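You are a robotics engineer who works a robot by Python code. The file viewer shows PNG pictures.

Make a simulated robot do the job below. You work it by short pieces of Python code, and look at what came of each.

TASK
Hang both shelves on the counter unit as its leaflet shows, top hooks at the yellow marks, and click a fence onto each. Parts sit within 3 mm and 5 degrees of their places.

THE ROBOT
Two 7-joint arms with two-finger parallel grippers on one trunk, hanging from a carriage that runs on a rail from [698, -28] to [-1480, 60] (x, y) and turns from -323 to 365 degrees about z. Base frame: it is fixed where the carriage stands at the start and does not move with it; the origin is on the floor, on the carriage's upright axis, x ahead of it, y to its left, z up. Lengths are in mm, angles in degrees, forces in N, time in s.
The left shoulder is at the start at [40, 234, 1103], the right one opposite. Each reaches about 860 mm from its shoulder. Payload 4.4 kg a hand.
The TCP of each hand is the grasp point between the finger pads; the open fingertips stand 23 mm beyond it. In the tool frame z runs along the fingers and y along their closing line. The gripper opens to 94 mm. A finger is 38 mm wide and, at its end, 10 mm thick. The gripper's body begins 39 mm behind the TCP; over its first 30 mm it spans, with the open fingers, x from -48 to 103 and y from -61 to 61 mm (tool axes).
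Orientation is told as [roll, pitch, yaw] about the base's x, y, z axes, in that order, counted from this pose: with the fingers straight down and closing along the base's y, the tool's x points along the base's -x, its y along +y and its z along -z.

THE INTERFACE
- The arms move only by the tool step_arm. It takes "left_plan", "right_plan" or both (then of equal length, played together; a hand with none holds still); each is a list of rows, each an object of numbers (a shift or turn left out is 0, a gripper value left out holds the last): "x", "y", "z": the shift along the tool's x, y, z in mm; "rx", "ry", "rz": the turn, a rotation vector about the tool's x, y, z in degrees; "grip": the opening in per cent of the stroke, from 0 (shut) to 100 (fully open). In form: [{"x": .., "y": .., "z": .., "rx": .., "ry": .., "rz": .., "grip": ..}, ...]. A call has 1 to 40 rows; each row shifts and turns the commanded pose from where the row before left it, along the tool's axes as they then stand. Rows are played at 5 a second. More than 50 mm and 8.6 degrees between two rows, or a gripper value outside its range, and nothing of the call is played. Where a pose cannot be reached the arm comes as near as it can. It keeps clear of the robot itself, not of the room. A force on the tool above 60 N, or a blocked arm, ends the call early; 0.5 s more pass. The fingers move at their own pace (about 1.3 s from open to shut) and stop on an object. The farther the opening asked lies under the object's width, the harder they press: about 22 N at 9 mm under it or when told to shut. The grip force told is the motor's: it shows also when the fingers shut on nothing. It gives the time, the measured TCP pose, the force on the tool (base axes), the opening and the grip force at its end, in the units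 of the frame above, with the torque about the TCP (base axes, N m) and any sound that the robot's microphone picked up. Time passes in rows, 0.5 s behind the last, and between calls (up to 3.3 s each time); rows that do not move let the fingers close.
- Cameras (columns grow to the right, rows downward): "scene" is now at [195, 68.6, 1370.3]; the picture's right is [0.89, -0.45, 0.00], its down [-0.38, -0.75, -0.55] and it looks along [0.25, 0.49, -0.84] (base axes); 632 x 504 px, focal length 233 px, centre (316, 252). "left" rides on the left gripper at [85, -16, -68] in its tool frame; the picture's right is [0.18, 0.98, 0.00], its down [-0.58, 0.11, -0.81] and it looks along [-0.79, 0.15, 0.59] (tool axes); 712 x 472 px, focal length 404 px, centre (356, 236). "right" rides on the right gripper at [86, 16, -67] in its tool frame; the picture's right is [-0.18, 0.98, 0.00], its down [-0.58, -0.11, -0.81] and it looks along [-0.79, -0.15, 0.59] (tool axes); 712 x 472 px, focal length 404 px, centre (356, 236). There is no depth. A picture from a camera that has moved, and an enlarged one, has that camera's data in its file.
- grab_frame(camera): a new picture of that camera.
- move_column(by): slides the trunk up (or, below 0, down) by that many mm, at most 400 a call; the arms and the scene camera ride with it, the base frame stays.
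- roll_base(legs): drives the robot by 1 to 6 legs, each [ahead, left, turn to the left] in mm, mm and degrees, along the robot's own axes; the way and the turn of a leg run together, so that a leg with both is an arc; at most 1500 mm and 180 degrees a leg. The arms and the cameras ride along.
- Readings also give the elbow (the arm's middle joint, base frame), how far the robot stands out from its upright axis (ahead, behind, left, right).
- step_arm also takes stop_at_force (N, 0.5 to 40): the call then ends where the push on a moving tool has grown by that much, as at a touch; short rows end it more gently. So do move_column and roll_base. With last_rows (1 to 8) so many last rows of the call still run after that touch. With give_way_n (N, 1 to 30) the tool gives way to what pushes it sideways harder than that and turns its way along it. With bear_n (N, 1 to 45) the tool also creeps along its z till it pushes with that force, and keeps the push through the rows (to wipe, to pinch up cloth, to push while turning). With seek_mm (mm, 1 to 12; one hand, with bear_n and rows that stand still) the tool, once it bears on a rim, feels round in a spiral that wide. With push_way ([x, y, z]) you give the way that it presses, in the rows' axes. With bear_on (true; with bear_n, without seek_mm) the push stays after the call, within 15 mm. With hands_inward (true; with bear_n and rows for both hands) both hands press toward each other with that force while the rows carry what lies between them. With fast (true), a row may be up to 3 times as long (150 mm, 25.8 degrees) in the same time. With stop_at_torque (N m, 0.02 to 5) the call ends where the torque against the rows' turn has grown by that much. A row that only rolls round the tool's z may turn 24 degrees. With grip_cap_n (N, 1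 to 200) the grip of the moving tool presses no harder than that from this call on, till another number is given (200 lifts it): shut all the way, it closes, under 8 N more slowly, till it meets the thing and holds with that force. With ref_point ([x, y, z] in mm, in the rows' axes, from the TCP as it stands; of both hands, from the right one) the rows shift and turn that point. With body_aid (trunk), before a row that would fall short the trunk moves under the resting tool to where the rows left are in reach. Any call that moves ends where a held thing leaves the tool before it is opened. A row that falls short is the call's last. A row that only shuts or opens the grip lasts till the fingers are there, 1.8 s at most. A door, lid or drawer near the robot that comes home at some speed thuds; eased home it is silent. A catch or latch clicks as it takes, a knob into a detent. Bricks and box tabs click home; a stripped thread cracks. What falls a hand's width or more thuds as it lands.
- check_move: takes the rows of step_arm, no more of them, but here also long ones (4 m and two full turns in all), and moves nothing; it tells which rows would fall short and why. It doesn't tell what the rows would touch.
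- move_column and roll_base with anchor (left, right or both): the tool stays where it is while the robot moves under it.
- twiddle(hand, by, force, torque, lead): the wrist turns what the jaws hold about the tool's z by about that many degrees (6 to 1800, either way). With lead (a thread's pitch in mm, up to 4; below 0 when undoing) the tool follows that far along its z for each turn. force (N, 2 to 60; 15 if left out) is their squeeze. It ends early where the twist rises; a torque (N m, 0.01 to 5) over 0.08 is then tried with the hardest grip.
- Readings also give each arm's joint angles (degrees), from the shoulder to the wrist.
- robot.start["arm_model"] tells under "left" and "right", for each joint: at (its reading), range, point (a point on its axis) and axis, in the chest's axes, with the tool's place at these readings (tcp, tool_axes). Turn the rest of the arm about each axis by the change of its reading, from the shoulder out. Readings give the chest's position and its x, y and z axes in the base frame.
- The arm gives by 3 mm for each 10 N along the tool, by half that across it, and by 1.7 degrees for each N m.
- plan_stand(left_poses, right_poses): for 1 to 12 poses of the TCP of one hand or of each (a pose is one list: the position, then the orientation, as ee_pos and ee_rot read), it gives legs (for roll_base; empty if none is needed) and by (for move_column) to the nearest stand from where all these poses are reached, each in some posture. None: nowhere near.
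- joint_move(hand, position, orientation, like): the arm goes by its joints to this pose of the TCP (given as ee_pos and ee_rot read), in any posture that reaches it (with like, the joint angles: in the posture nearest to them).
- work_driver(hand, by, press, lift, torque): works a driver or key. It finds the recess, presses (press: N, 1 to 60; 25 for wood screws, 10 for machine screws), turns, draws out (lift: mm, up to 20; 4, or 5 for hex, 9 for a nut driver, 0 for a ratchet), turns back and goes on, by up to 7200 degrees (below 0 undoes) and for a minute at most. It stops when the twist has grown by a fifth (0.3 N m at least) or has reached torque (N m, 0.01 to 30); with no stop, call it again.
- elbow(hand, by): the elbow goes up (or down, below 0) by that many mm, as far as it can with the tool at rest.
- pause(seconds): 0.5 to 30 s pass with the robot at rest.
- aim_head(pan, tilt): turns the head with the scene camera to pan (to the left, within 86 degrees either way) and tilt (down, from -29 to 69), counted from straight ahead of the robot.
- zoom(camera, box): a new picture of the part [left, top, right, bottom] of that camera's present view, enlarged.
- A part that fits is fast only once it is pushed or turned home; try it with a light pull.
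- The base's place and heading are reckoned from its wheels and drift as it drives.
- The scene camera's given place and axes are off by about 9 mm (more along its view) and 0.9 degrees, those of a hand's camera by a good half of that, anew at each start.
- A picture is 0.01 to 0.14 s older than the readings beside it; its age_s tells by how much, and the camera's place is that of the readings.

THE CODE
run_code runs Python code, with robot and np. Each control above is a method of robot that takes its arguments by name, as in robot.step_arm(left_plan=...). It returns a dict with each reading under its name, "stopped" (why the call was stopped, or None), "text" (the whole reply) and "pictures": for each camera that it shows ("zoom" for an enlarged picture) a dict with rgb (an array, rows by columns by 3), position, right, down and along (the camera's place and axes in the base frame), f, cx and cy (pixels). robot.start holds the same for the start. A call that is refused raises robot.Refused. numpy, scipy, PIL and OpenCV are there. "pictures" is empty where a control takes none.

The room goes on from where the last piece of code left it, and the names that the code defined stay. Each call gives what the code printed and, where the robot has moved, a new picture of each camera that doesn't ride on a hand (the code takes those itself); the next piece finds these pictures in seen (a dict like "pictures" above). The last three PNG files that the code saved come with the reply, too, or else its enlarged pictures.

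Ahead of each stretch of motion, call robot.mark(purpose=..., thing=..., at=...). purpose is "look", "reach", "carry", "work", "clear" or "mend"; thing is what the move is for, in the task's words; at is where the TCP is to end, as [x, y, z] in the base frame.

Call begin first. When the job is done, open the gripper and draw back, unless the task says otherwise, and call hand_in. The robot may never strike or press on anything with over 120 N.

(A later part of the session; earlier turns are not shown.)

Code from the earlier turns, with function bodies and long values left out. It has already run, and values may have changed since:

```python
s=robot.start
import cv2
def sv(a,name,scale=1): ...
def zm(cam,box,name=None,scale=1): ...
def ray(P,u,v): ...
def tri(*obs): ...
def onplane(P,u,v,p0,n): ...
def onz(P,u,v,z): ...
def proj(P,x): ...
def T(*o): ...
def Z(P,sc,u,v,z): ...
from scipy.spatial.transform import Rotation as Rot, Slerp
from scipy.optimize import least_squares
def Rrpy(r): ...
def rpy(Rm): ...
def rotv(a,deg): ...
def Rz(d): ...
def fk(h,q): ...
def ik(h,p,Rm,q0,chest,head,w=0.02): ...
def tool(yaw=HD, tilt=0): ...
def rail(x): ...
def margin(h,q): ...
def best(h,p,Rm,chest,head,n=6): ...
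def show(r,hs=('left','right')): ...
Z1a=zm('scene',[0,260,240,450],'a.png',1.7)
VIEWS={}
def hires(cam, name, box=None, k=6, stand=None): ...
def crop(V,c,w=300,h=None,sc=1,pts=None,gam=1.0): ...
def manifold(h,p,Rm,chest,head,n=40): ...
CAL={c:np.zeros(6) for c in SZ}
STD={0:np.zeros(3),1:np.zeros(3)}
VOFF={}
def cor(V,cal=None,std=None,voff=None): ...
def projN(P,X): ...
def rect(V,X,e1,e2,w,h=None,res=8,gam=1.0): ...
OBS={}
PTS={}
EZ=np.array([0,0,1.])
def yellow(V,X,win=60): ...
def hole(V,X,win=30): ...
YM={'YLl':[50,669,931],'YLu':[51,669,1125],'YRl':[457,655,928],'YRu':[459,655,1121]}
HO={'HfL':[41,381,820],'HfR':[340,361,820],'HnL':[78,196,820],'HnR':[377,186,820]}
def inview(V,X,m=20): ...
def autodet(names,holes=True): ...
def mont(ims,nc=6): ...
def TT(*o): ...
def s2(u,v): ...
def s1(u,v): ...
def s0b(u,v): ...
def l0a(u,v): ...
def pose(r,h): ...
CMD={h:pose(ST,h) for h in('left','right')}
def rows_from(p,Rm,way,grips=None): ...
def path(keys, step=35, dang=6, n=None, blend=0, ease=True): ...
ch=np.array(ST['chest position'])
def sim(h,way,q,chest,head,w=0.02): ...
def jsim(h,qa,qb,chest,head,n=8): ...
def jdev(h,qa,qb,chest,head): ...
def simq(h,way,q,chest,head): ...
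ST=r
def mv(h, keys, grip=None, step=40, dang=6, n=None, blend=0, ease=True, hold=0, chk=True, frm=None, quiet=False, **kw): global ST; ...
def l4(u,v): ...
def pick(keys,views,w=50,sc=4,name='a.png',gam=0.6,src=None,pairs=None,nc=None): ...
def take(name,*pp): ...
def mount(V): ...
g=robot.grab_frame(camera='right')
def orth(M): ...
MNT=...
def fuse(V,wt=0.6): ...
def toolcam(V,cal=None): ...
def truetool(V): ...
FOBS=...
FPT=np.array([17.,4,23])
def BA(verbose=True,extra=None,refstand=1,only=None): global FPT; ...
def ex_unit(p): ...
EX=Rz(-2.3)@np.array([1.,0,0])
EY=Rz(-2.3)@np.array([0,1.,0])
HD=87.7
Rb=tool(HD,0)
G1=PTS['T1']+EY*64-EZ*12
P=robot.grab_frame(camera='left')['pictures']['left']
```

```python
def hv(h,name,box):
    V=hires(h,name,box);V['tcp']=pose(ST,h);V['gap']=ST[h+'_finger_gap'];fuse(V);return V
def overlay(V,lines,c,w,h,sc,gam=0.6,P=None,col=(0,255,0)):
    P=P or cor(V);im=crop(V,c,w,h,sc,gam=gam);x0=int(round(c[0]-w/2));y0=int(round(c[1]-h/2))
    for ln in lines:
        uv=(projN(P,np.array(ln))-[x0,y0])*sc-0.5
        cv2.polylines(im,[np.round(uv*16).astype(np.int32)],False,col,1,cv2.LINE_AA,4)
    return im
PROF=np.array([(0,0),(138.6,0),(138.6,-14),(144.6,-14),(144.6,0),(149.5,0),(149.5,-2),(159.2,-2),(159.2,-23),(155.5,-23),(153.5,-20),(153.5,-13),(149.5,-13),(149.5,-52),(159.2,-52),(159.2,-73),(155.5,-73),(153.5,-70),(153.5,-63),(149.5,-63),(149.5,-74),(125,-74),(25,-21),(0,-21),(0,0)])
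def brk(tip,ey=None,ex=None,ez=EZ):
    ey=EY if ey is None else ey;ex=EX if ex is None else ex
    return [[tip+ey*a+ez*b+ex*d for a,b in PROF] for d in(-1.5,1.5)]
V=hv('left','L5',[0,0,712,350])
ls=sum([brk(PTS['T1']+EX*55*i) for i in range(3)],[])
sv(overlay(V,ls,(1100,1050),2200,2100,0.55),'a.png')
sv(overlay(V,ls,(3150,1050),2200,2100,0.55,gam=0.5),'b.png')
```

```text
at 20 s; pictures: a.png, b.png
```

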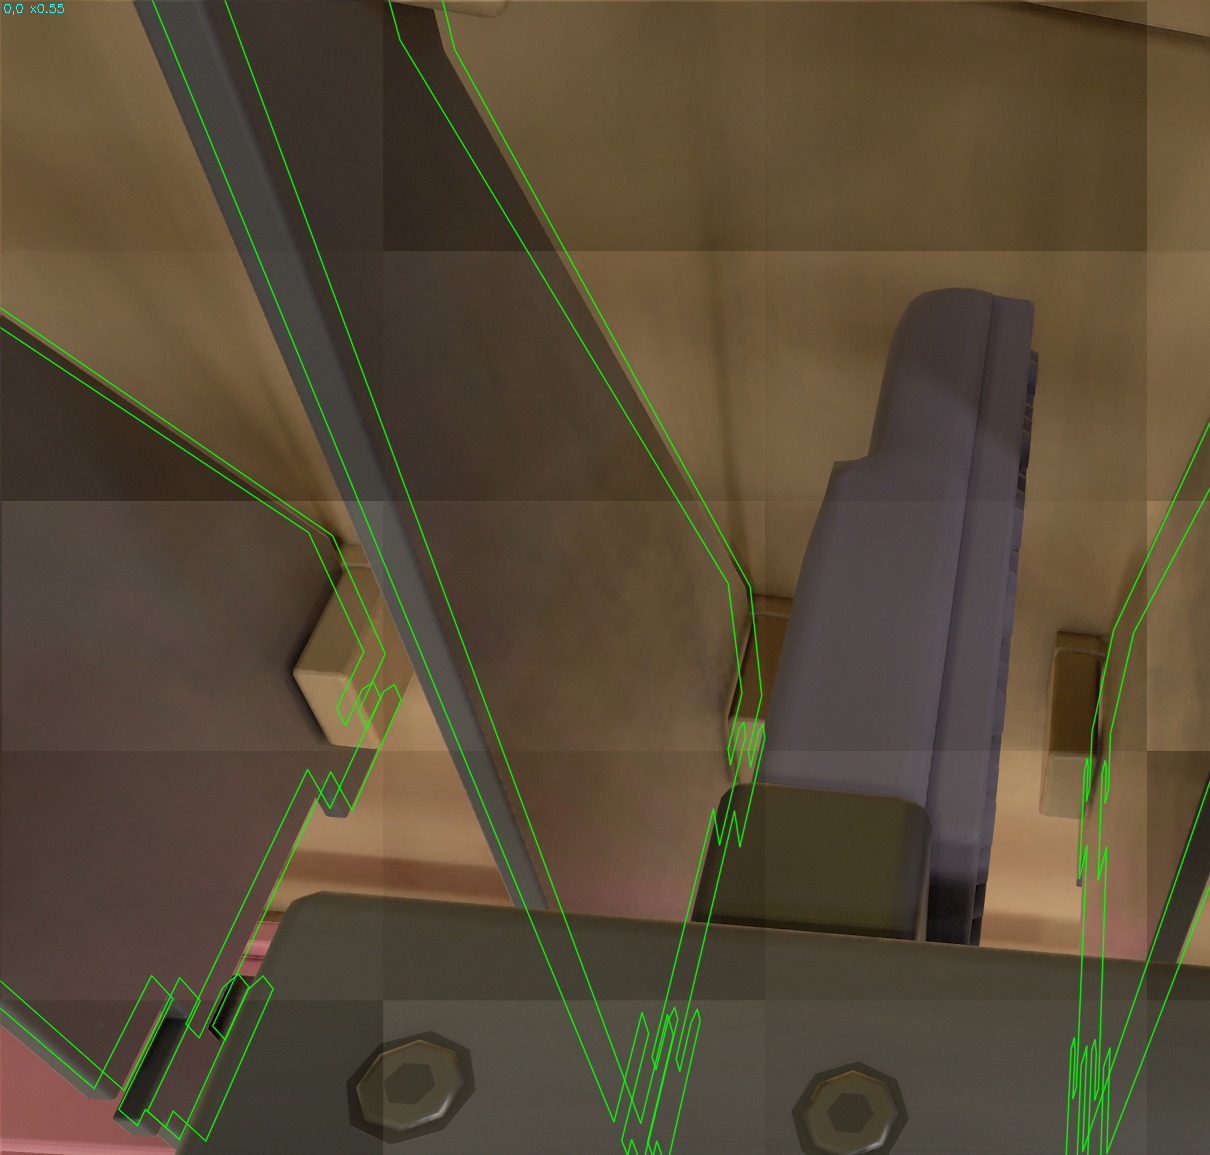

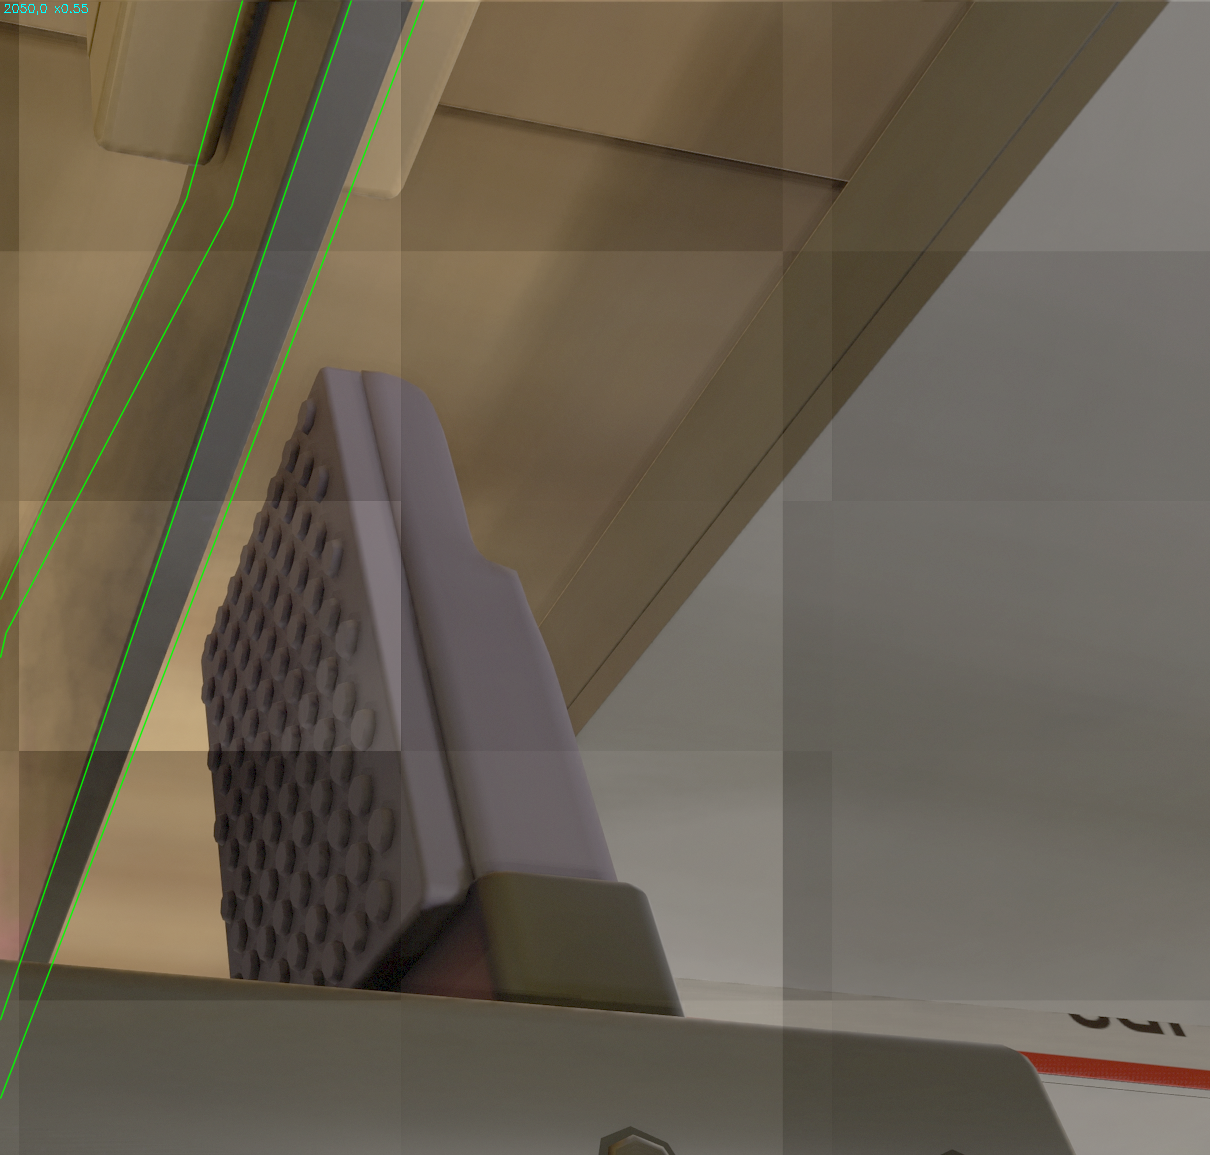

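```python
def grip(h,g,n=1,**kw):
    global ST
    r=robot.step_arm(**{h+'_plan':[dict(grip=g)]*n},**kw);ST=r;show(r,[h]);return r
r=grip('left',0)
print(r['text'][-300:])
V=hv('left','L6',[0,0,712,350])
sv(overlay(V,ls,(2136,1050),4272,2100,0.33),'a.png')
```

```text
t 20.7 stopped: None
left [518.8, 232.9, 846.6] [0.0, -0.4, 87.7] F [0.0, 0.1, 0.5] T [0.01, 0.02, -0.01] gap 3.0 21.8 
   q [39.1, -8.5, -101.5, 76.2, 40.6, -78.7, 97.0] elb [206.9, 260.5, 1096.6]
s z of: [290.0, -90.0]
trunk travel left (down, up): [-520.0, 250.0]
robot x, y, heading: [336.6, -16.4, 86.0]
stands out: [632.0, 94.0, 300.0, 308.0]
chest position: [334.8, -13.2, 1382.5]
chest axes: [[0.0697, 0.9976, 0.0], [-0.9976, 0.0697, 0.0001], [0.0001, 0.0, 1.0]]
head pan, tilt: [0.1, 58.0]
at 21 s; pictures: scene, a.png
```

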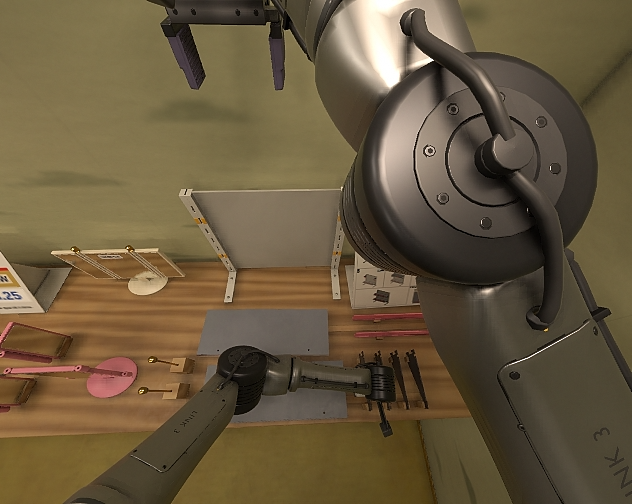

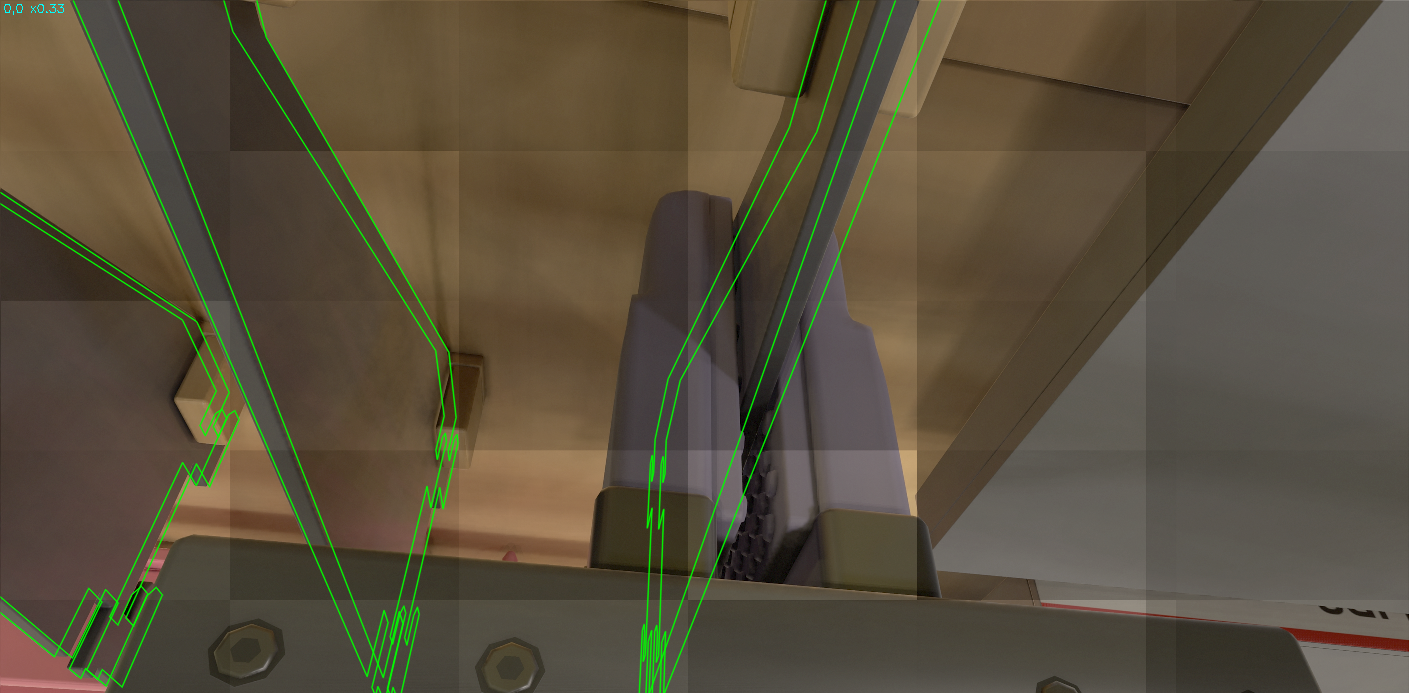

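```python
def brk_tool(tx=64,tz=-12): return brk(np.array([tx,0,tz]),ey=np.array([-1.,0,0]),ex=np.array([0,1.,0]),ez=np.array([0,0,-1.]))
def Ym(k): return (PTS[k+'a']+PTS[k+'b'])/2
slot=Ym('YLl')+EY*0.3
INS=slot-EY*85.5+EZ*0.5;print('insert TCP',INS)
PRE=INS-EY*24
robot.mark(purpose='carry',thing='bracket',at=(INS-EZ*12.5).round(1).tolist())
p0=CMD['left'][0]
way=path([CMD['left'],(p0+[0,0,45],Rb),(p0+[-50,20,105],Rb),(PRE-EY*70+[60,0,30],Rb),(PRE,Rb)],step=38,blend=25)
qs,es,el=simq('left',way,ST['left_joint angles'],ch,86);print(len(way),es.max(),qs[-1].round(0),el[-1],min(margin('left',q) for q in qs))
print(np.array([w[0] for w in way[:6]]))
r=mv('left',[(p0+[0,0,45],Rb),(p0+[-50,20,105],Rb),(PRE-EY*70+[60,0,30],Rb),(PRE,Rb)],step=38,blend=25)
V=hv('left','L7',[150,0,600,330])
sv(overlay(V,brk_tool(),(2250,1000),2700,2000,0.45,P=toolcam(V)),'a.png')
V=hires('scene','S4',[160,200,270,340])
sv(crop(V,(1290,1620),660,840,1.4,gam=0.7),'b.png')
```

```text
insert TCP [ 51.72 591.63 919.25]
22 0.001632456140411928 [ 58.  41. -86.  70.  72. -66.  34.] [ -99.66  314.51 1223.53] 14.681677672032256
[[518.58 232.1  851.24]
 [518.58 232.1  863.97]
 [516.51 232.93 884.33]
 [504.35 237.79 909.01]
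 [481.62 246.92 936.19]
 [454.98 261.5  951.3 ]]
t 25.4 stopped: None
left [50.5, 567.5, 918.0] [-0.1, -0.3, 87.8] F [0.3, 0.6, -1.3] T [-0.05, 0.03, 0.01] gap 3.0 22.1 
   q [57.8, 41.1, -86.4, 70.7, 72.0, -65.4, 34.5] elb [-100.2, 312.6, 1222.9]
at 25 s; pictures: scene, a.png, b.png
```

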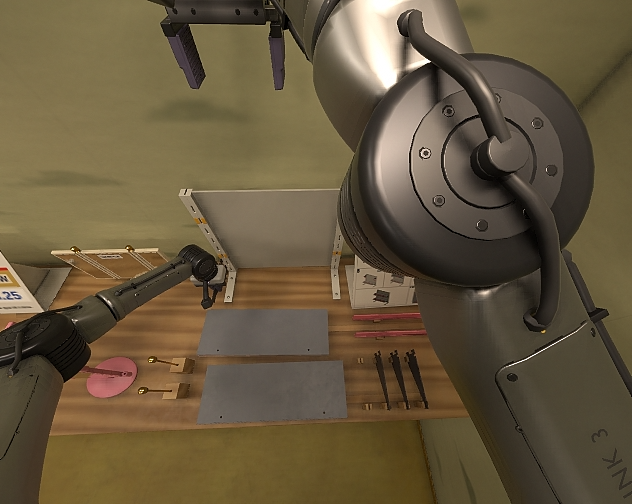

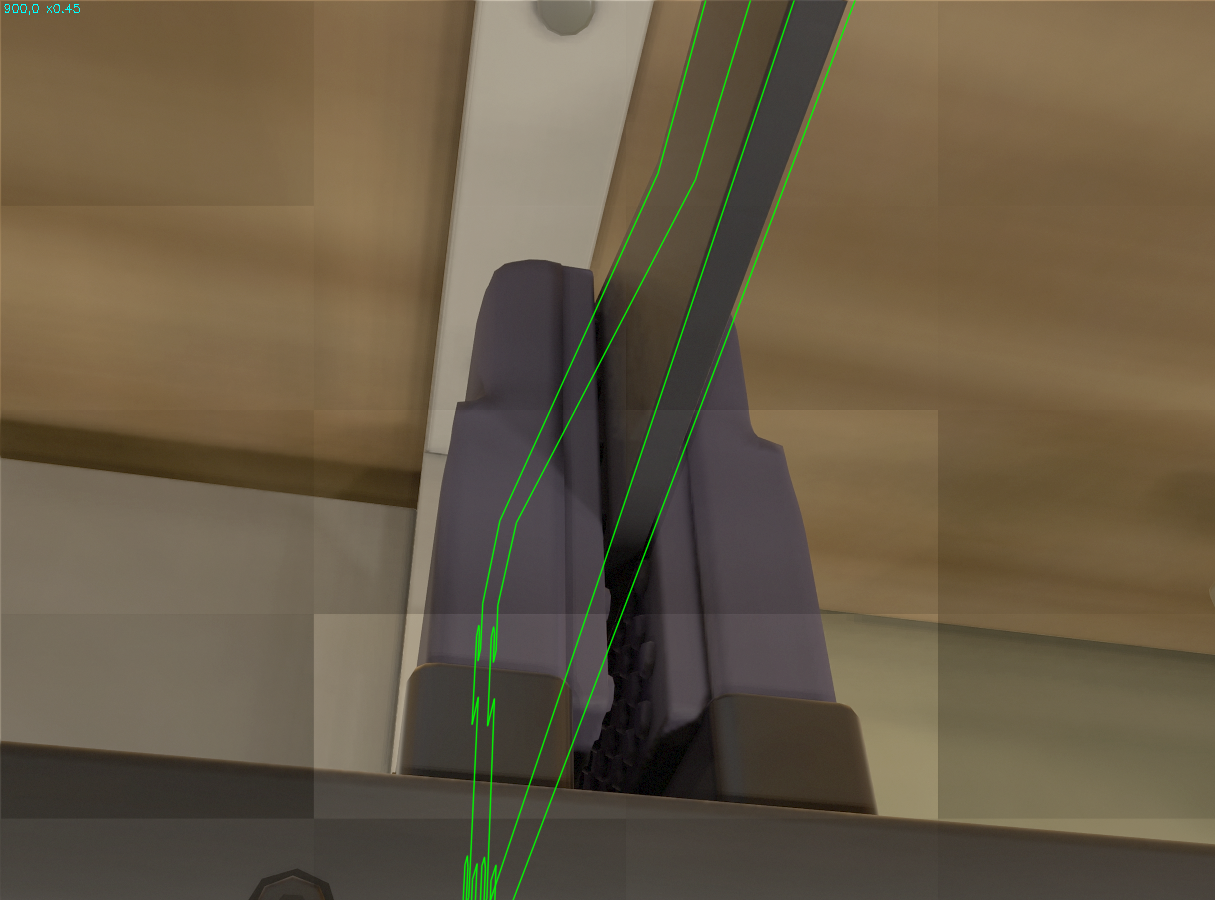

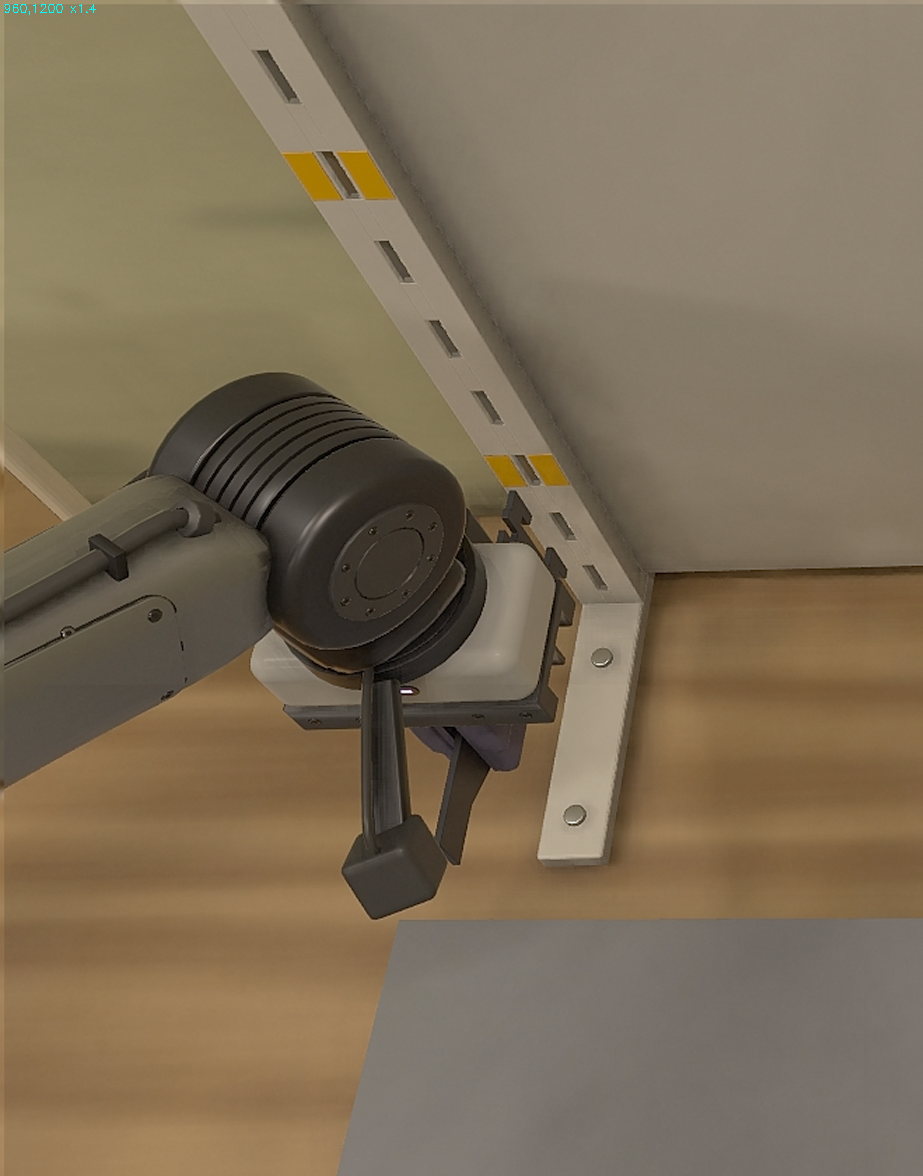

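```python
def upright(k):
    c=Ym(k)+EY*0.3;ls=[]
    for i in range(-2,6):
        o=c+EZ*50*i;ls.append([o+EX*a+EZ*b for a,b in[(-2.8,-13),(2.8,-13),(2.8,13),(-2.8,13),(-2.8,-13)]])
    for sx in(-15,15): ls.append([c+EX*sx-EY*120-EZ*126,c+EX*sx-EZ*126,c+EX*sx+EZ*290])
    return ls
def tw(ls,T): return [[T[0]+T[1]@p for p in l] for l in ls]
T7=truetool(VIEWS['L7']);print(T7[0],rpy(T7[1]))
V=VIEWS['S4'];c=projN(cor(V),slot-EZ*20)
a=overlay(V,upright('YLl')+tw(brk_tool(),T7),c,130,150,6,gam=0.6);b=crop(V,c,130,150,6,gam=0.6)
sv(np.hstack([a,b]),'a.png')
sv(overlay(VIEWS['L7'],upright('YLl'),(2050,900),1000,1800,0.6),'b.png')
c=projN(cor(V),T7[0]-EY*50-EZ*0)
sv(overlay(V,tw(brk_tool(),T7),c,130,150,6,gam=0.6),'c.png')
```

```text
[ 50.64 567.29 918.1 ] [-0.1  -0.23 87.83]
at 25 s; pictures: a.png, b.png, c.png
```

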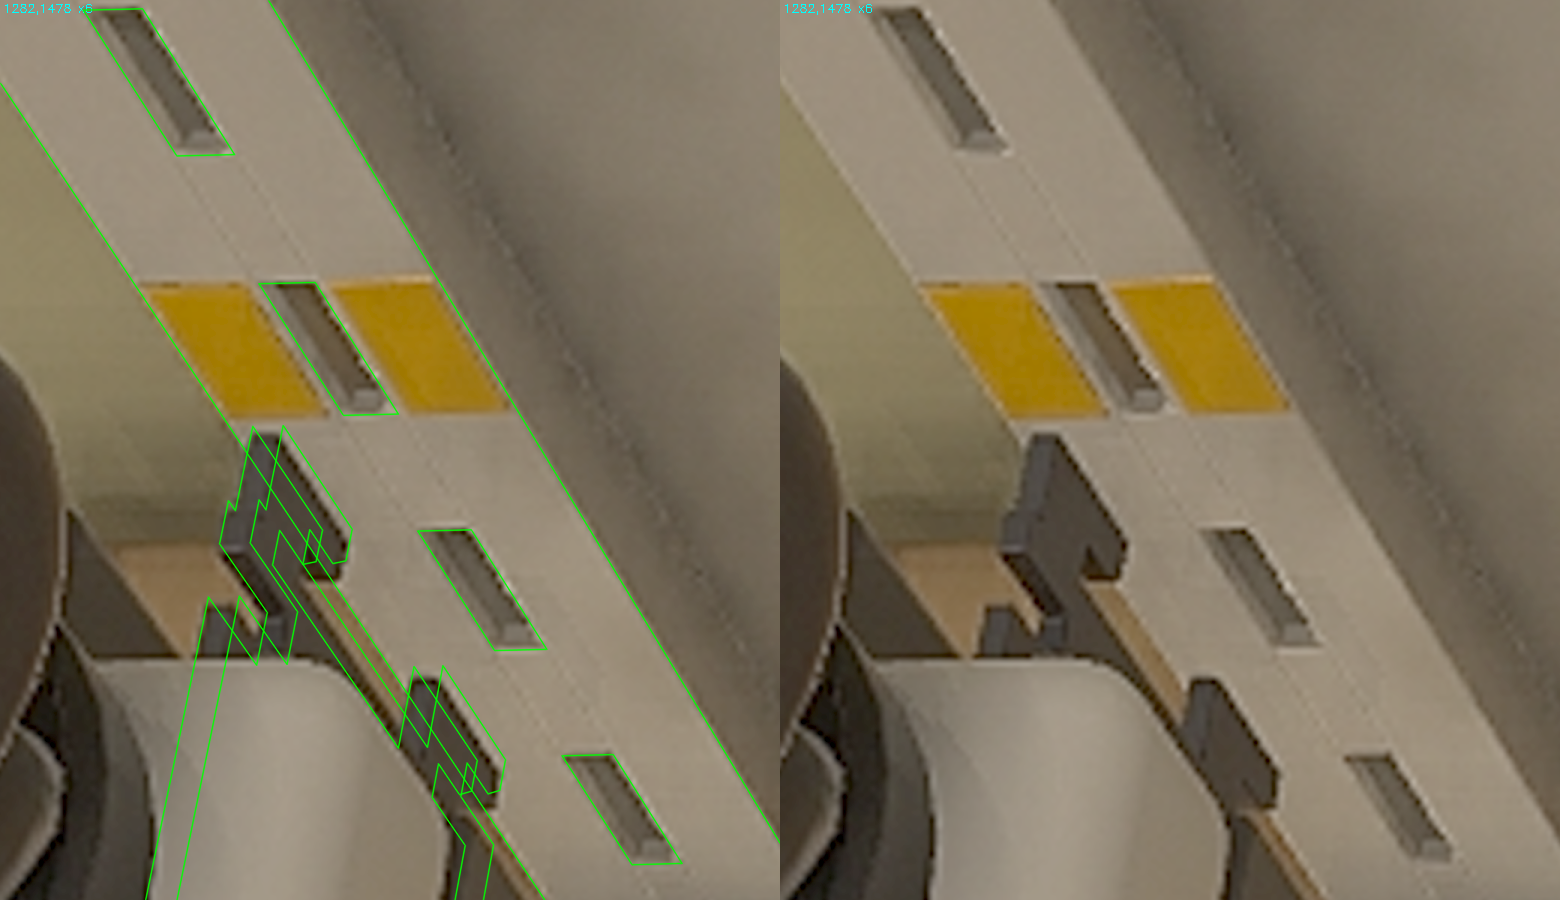

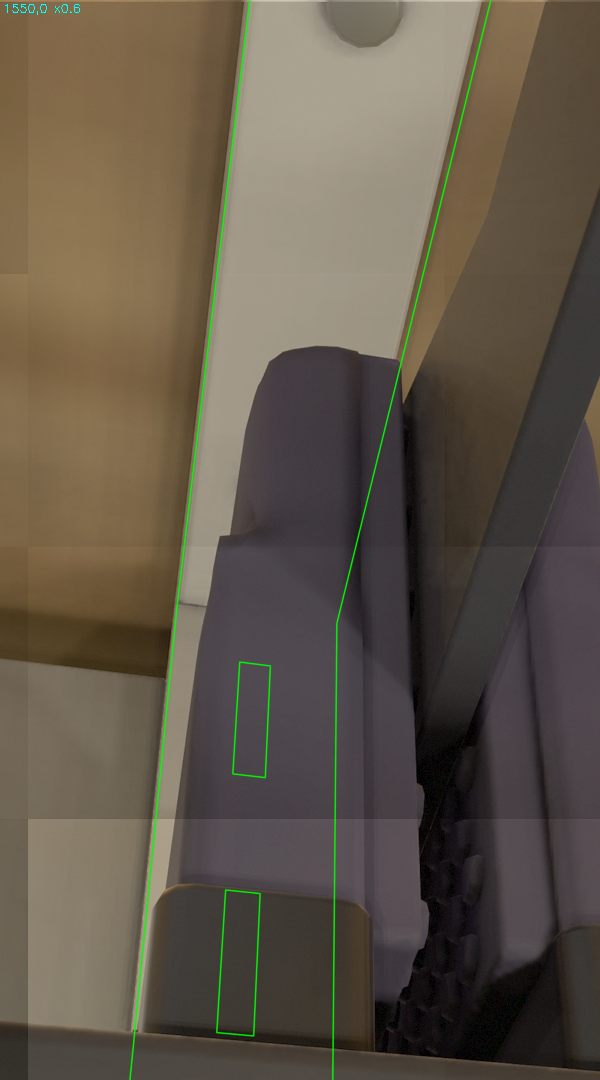

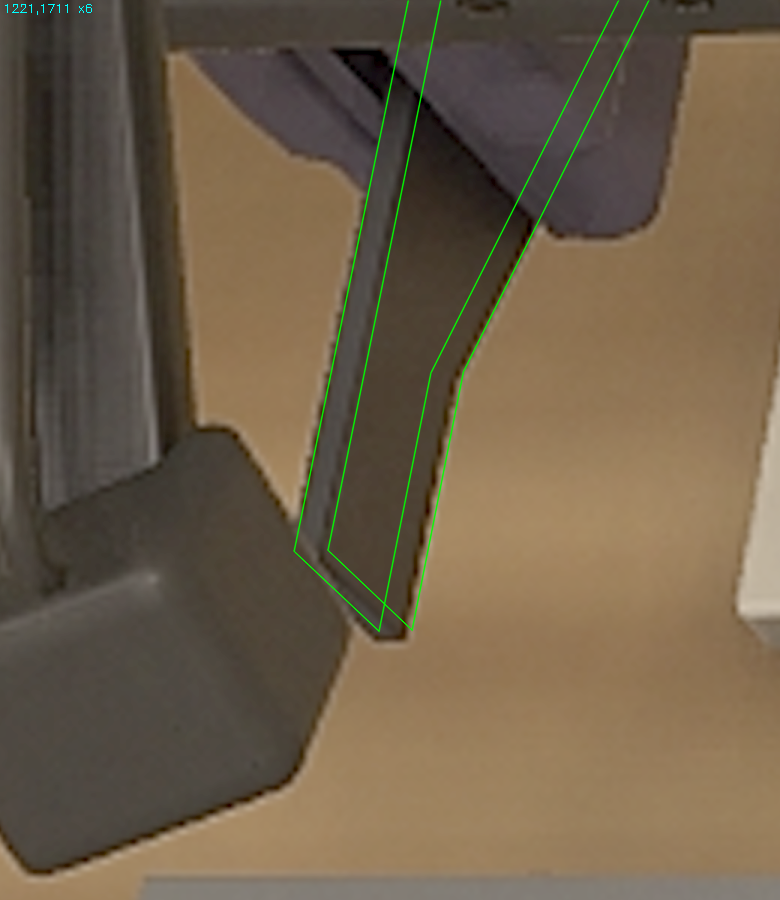

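```python
def rel(h,d,Rm=None,**kw):
    p,R_=CMD[h];return mv(h,[(p+np.array(d,float),R_ if Rm is None else Rm)],**kw)
p=CMD['left'][0]
r=mv('left',[(p+EY*8+EZ*1.4+EX*0.4,Rb),(p+EY*26.5+EZ*1.4+EX*0.4,Rb)],step=3,ease=False,stop_at_force=5)
print((np.array(r['left_ee_pos'])-INS)@np.array([EX,EY,EZ]).T)
V=hires('scene','S5',[200,235,260,290]);c=projN(cor(V),slot-EZ*20)
sv(crop(V,c,130,150,6,gam=0.6),'a.png')
```

```text
t 27.9 stopped: stopped in row 9 (left hand): the force on the tool changed by as much as was asked; the commanded pose now lies on the row's line, as far along as the tool got
left [53.1, 592.1, 922.3] [-0.1, -0.1, 87.7] F [0.7, -0.9, -0.9] T [0.01, 0.04, 0.0] gap 3.0 22.1 
   q [59.7, 37.8, -87.0, 63.8, 74.7, -65.6, 30.4] elb [-79.9, 326.0, 1226.0]
[1.36 0.52 3.05]
at 28 s; pictures: scene, a.png
```

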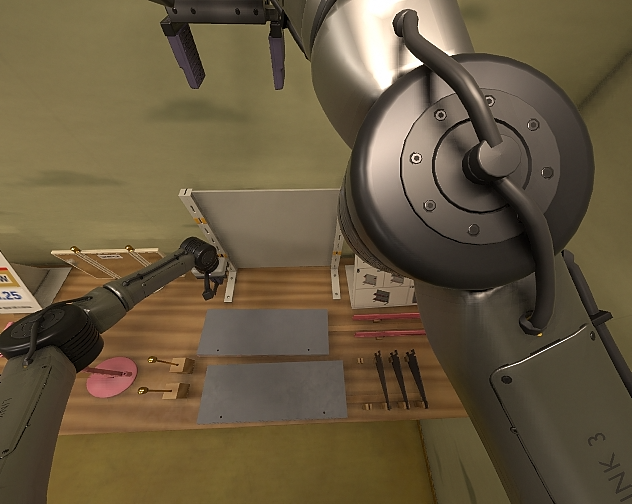

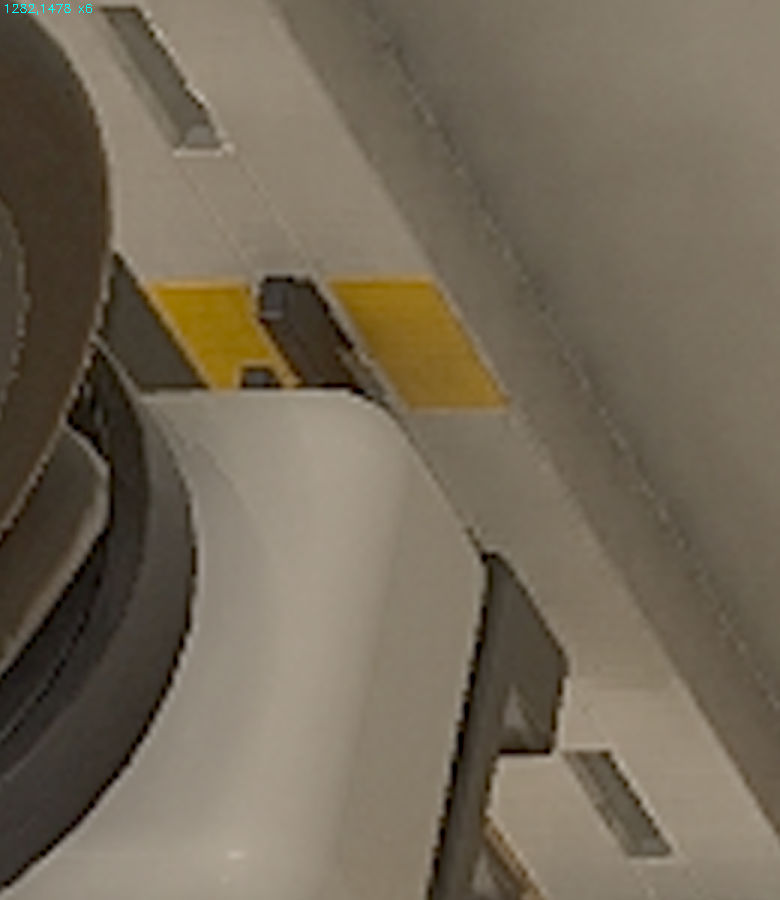

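```python
robot.mark(purpose='work',thing='bracket',at=(INS-EZ*13).round(1).tolist())
p=CMD['left'][0];CMD['left']=(p,Rb)
r=mv('left',[(p-EZ*18+EY*0.3,Rb)],step=2,ease=False,stop_at_force=7)
print((np.array(r['left_ee_pos'])-INS)@np.array([EX,EY,EZ]).T);print(r['text'][:200])
V=hires('scene','S5',[200,235,260,310]);c=projN(cor(V),slot-EZ*20)
seat=slot-EY*149.5+EZ*0
sv(overlay(V,brk(seat),c+[-10,90],200,340,3.5,gam=0.6),'a.png')
V=hv('left','L8',[250,0,480,250])
sv(overlay(V,brk_tool(),(2250,700),1400,1400,0.6,P=toolcam(V)),'b.png')
```

```text
t 30.5 stopped: stopped in row 10 (left hand): the force on the tool changed by as much as was asked; the commanded pose now lies on the row's line, as far along as the tool got
left [52.6, 591.6, 907.4] [-0.1, -0.2, 87.7] F [0.5, -0.2, -0.9] T [-0.02, -0.01, 0.01] gap 3.0 22.3 
   q [58.5, 36.7, -86.7, 61.6, 74.3, -64.2, 29.5] elb [-76.0, 326.7, 1218.4]
[  0.88   0.   -11.85]
clock: 30.5
left_ee_pos: [52.6, 591.6, 907.4]
left_ee_rot: [-0.1, -0.2, 87.7]
left_force: [0.5, -0.2, -0.9]
left_torque: [-0.02, -0.01, 0.01]
left_finger_gap: 3.0
left_finger_force: 22.3
left_joint an
at 30 s; pictures: scene, a.png, b.png
```

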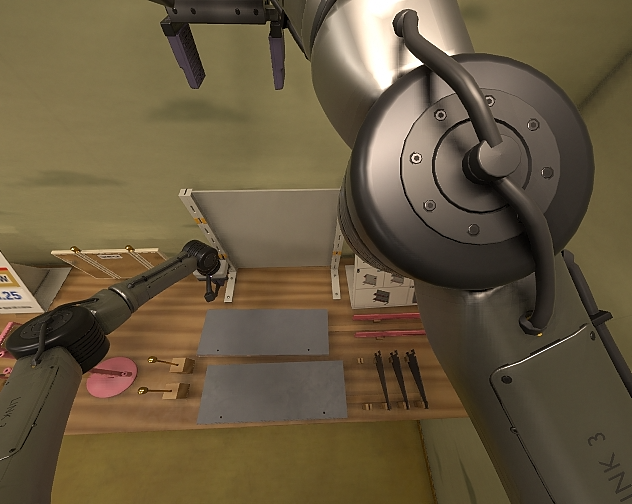

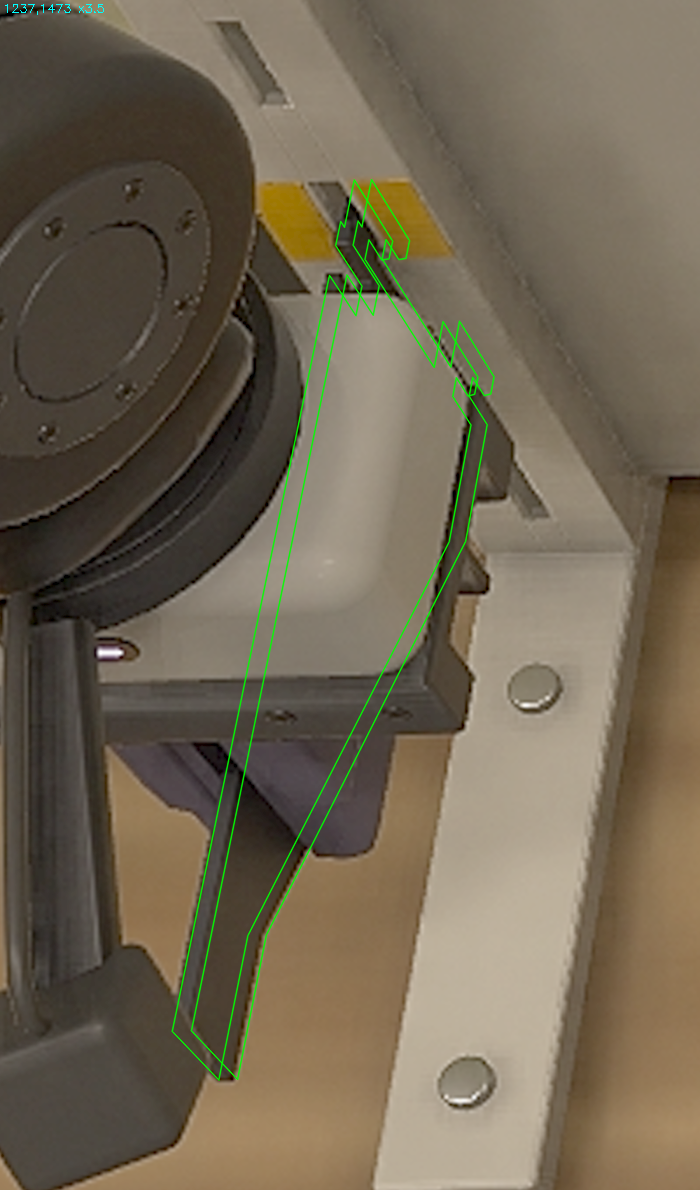

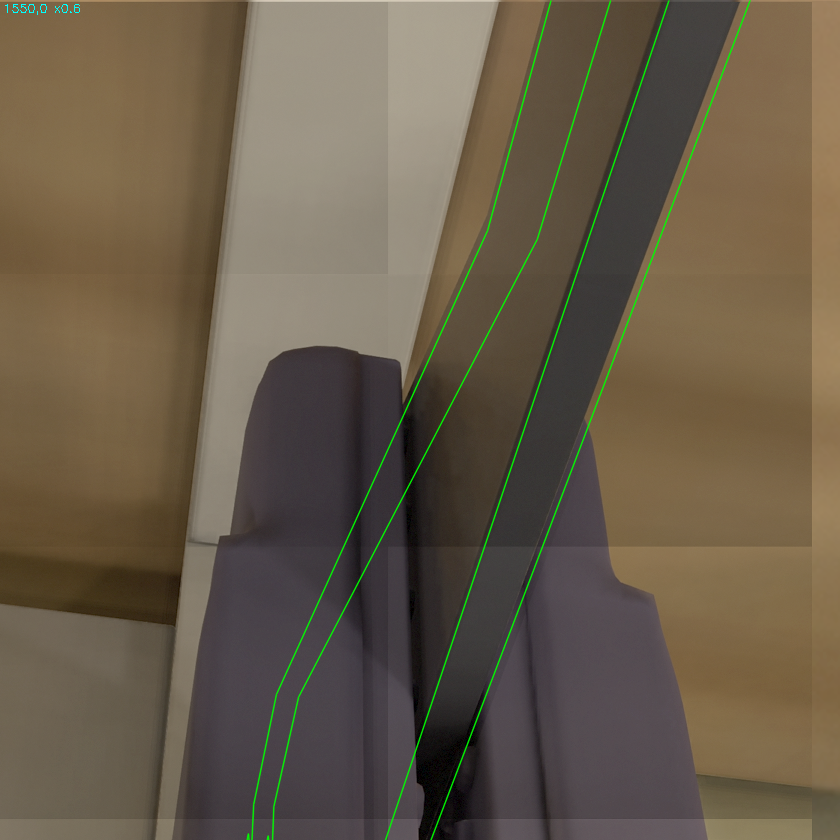

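```python
def z1a(u,v):
    q=np.array([u,v])/1.7;return ('S1',(q[0]-Z1a['cx'])/Z1a['f']*VIEWS['S1']['f']+VIEWS['S1']['cx'],(q[1]-Z1a['cy'])/Z1a['f']*VIEWS['S1']['f']+VIEWS['S1']['cy'])
print('rod1 knob',TT(z1a(212,340),s2(112,763)),'base',TT(z1a(502,400),s2(222,783)))
print('rod2 knob',TT(z1a(85,566),s2(70,892)),'base',TT(z1a(432,573),s2(195,893)))
print('blk1',[TT(z1a(*a),s2(*b))[0] for a,b in[((562,355),(255,754)),((527,446),(241,812)),((649,382),(294,765)),((622,464),(282,820))]])
print('blk2',[TT(z1a(*a),s2(*b))[0] for a,b in[((497,520),(230,860)),((458,627),(215,925)),((599,531),(272,864)),((568,625),(262,923))]])
zt=PTS['HfL'][2]
def Zs(o,z): return onz(cor(VIEWS[o[0]]),o[1],o[2],z)
print('far',[Zs(s2(*q),zt) for q in[(347,552),(850,551),(856,741),(302,744)]])
print('near',[Zs(s2(*q),zt) for q in[(346,786),(914,765),(934,1005),(300,1033)]])
im,G=rect(VIEWS['S1'],[240,370,zt],EX,EY,640,440,res=2.2,gam=0.7);sv(im,'a.png')
V=VIEWS['L5'];im,G=rect(V,[455,240,805],EY,EZ,170,70,res=6,gam=0.55);im2,G=rect(VIEWS['L4'],[455,260,805],EY,EZ,170,70,res=6,gam=0.55);im3,G=rect(VIEWS['L4'],[350,326,805],EX,EZ,170,70,res=6,gam=0.55);sv(mont([im,im2,im3],1),'b.png')
```

```text
rod1 knob (array([-56.77, 327.9 , 988.79]), [0.3, 0.3]) base (array([-58.95, 331.92, 848.2 ]), [0.2, 0.2])
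rod2 knob (array([-61.9 , 259.45, 986.93]), [0.1, 0.1]) base (array([-59.82, 261.69, 850.87]), [0.2, 0.2])
blk1 [array([-39.81, 350.83, 846.36]), array([-41.94, 311.44, 845.62]), array([-40.43, 351.55, 777.08]), array([-42.43, 311.78, 776.1 ])]
blk2 [array([-40.48, 280.53, 850.24]), array([-42.5 , 241.02, 848.58]), array([-43.91, 281.33, 776.12]), array([-39.13, 241.53, 785.27])]
far [array([ -7.68, 511.59, 823.2 ]), array([425.56, 481.71, 823.2 ]), array([414.96, 329.57, 823.2 ]), array([-16.49, 358.95, 823.2 ])]
near [array([ 22.63, 326.38, 823.2 ]), array([458.14, 309.14, 823.2 ]), array([451.46, 156.98, 823.2 ]), array([ 17.5 , 174.08, 823.2 ])]
at 30 s; pictures: a.png, b.png
```

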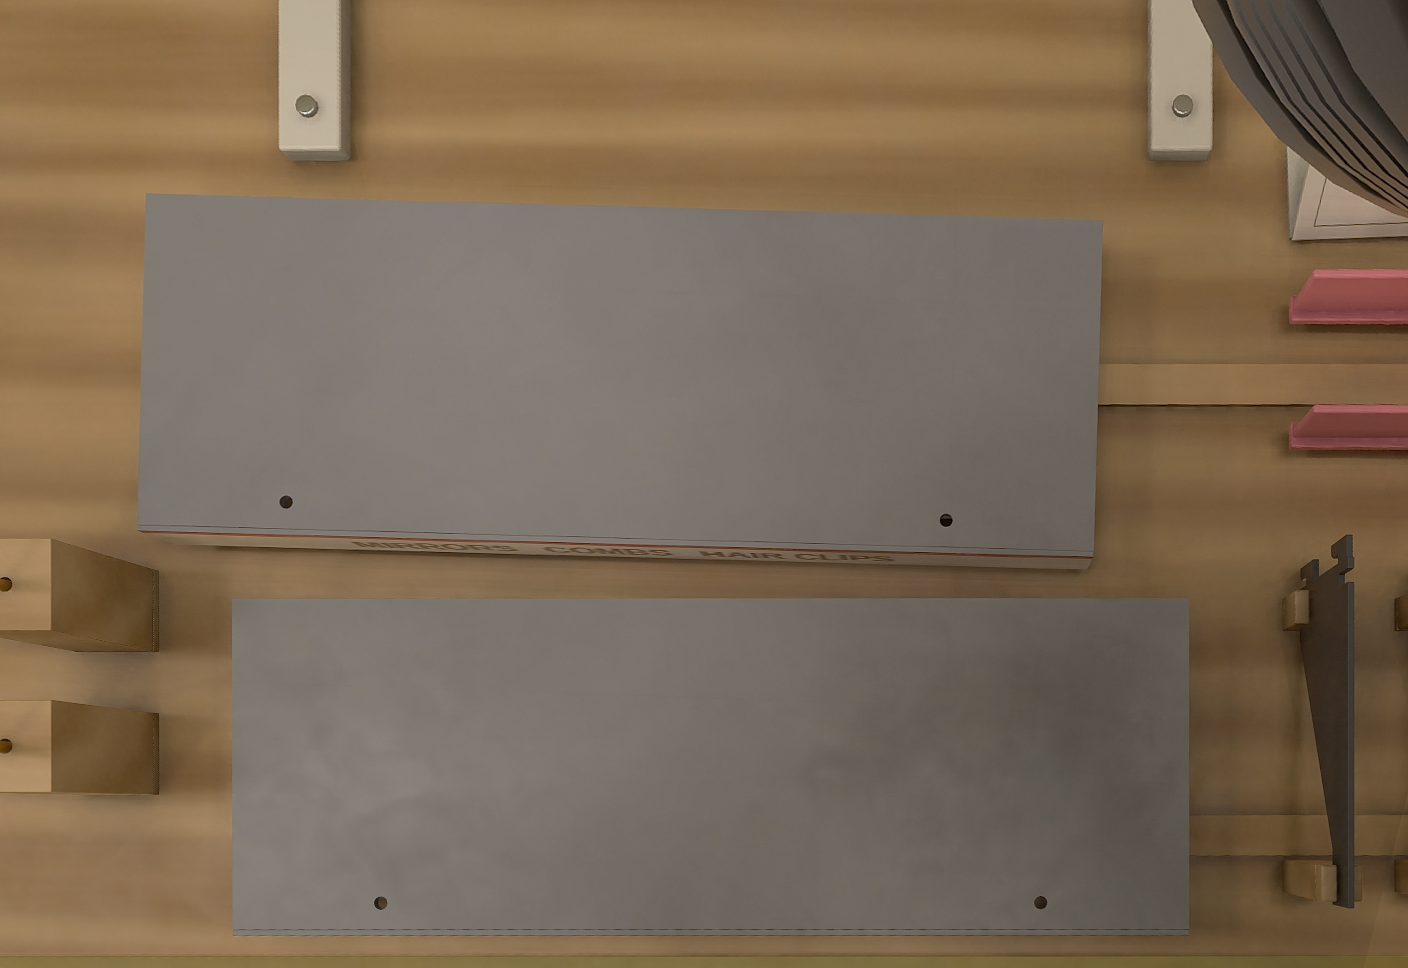

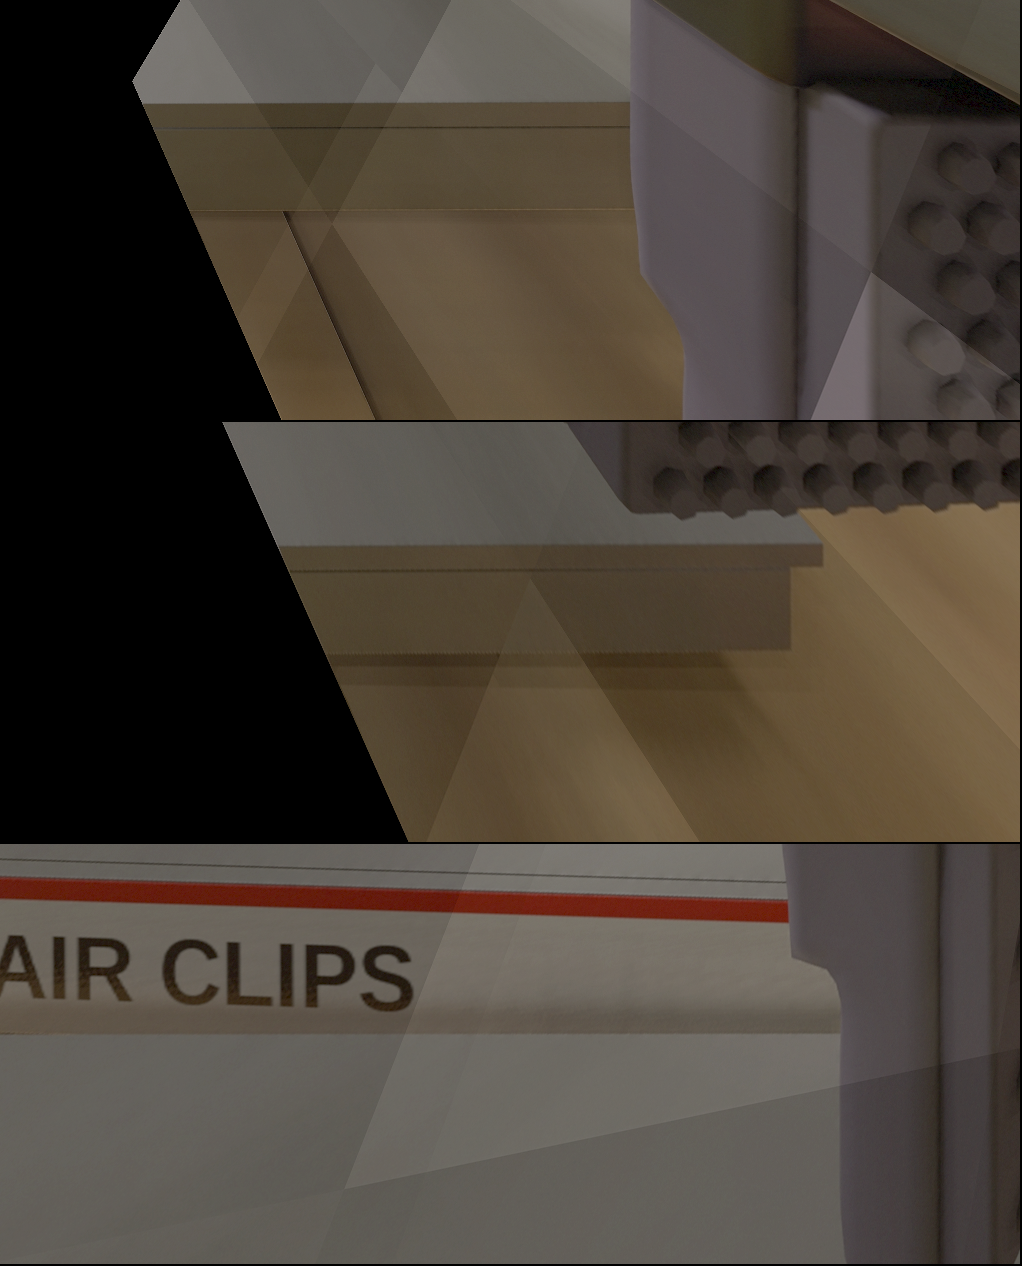

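```python
def shelf_frame(hl,hr):
    ex=(hr-hl);ex[2]=0;ex/=np.linalg.norm(ex);ey=np.cross(EZ,ex);return (hl+hr)/2-ey*15,np.array([ex,ey,EZ]).T
SF=shelf_frame(PTS['HfL'].copy(),PTS['HfR'].copy());SN=shelf_frame(PTS['HnL'].copy(),PTS['HnR'].copy())
def clamp(h,F,tilt=10,out=0,up=0,yy=72,depth=13.5):
    sg=-1 if h=='left' else 1
    Rm=F[1]@rotv([0,1,0],sg*tilt)@tool(90,0)
    c=F[0]+F[1]@np.array([sg*(217.25+out),yy,-depth+up])
    return c-Rm@np.array([0,-sg*47,23]),Rm
for h in('left','right'): a,b=clamp(h,SF);print(h,a,b[:,2],rpy(b))
W=clamp('left',SF,out=8,up=90)
robot.mark(purpose='clear',thing='bracket',at=W[0].round(1).tolist())
p=CMD['left'][0];CMD['left']=(p,Rb)
r=grip('left',30)
keys=[(p+EZ*52-EY*25,Rb),(p+EZ*62-EY*95,Rb),W]
n=len(path([CMD['left']]+keys,step=30,blend=20));print(n)
r=mv('left',keys,step=30,blend=20,grip=[30,30,40]+[100]*(n-3))
V=hv('left','L9',[150,0,600,330])
sv(overlay(V,brk(seat),(2250,1000),2700,2000,0.45),'a.png')
V=hires('scene','S5',[200,235,260,310]);c=projN(cor(V),slot-EZ*20)
sv(overlay(V,brk(seat),c+[-10,90],200,340,3.5,gam=0.6),'b.png')
```

```text
left [ 28.92 427.93 840.5 ] [ 0.17 -0.01 -0.98] [-10.     0.    86.13]
right [378.03 404.3  840.5 ] [-0.17  0.01 -0.98] [10.    0.   86.13]
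t 31.2 stopped: None
left [52.5, 591.6, 907.4] [-0.1, -0.3, 87.7] F [-0.3, -0.2, -1.0] T [-0.02, -0.01, -0.01] gap 27.9 0.0 
   q [58.5, 36.7, -86.7, 61.6, 74.3, -64.2, 29.5] elb [-76.0, 326.7, 1218.4]
9
t 33.4 stopped: None
left [20.9, 428.5, 929.6] [-9.8, -0.2, 86.1] F [0.4, 0.6, -0.4] T [0.0, 0.02, -0.01] gap 93.8 0.1 
   q [50.0, 61.8, -87.1, 100.0, 72.2, -55.5, 40.1] elb [-201.3, 222.6, 1255.7]
at 33 s; pictures: scene, a.png, b.png
```

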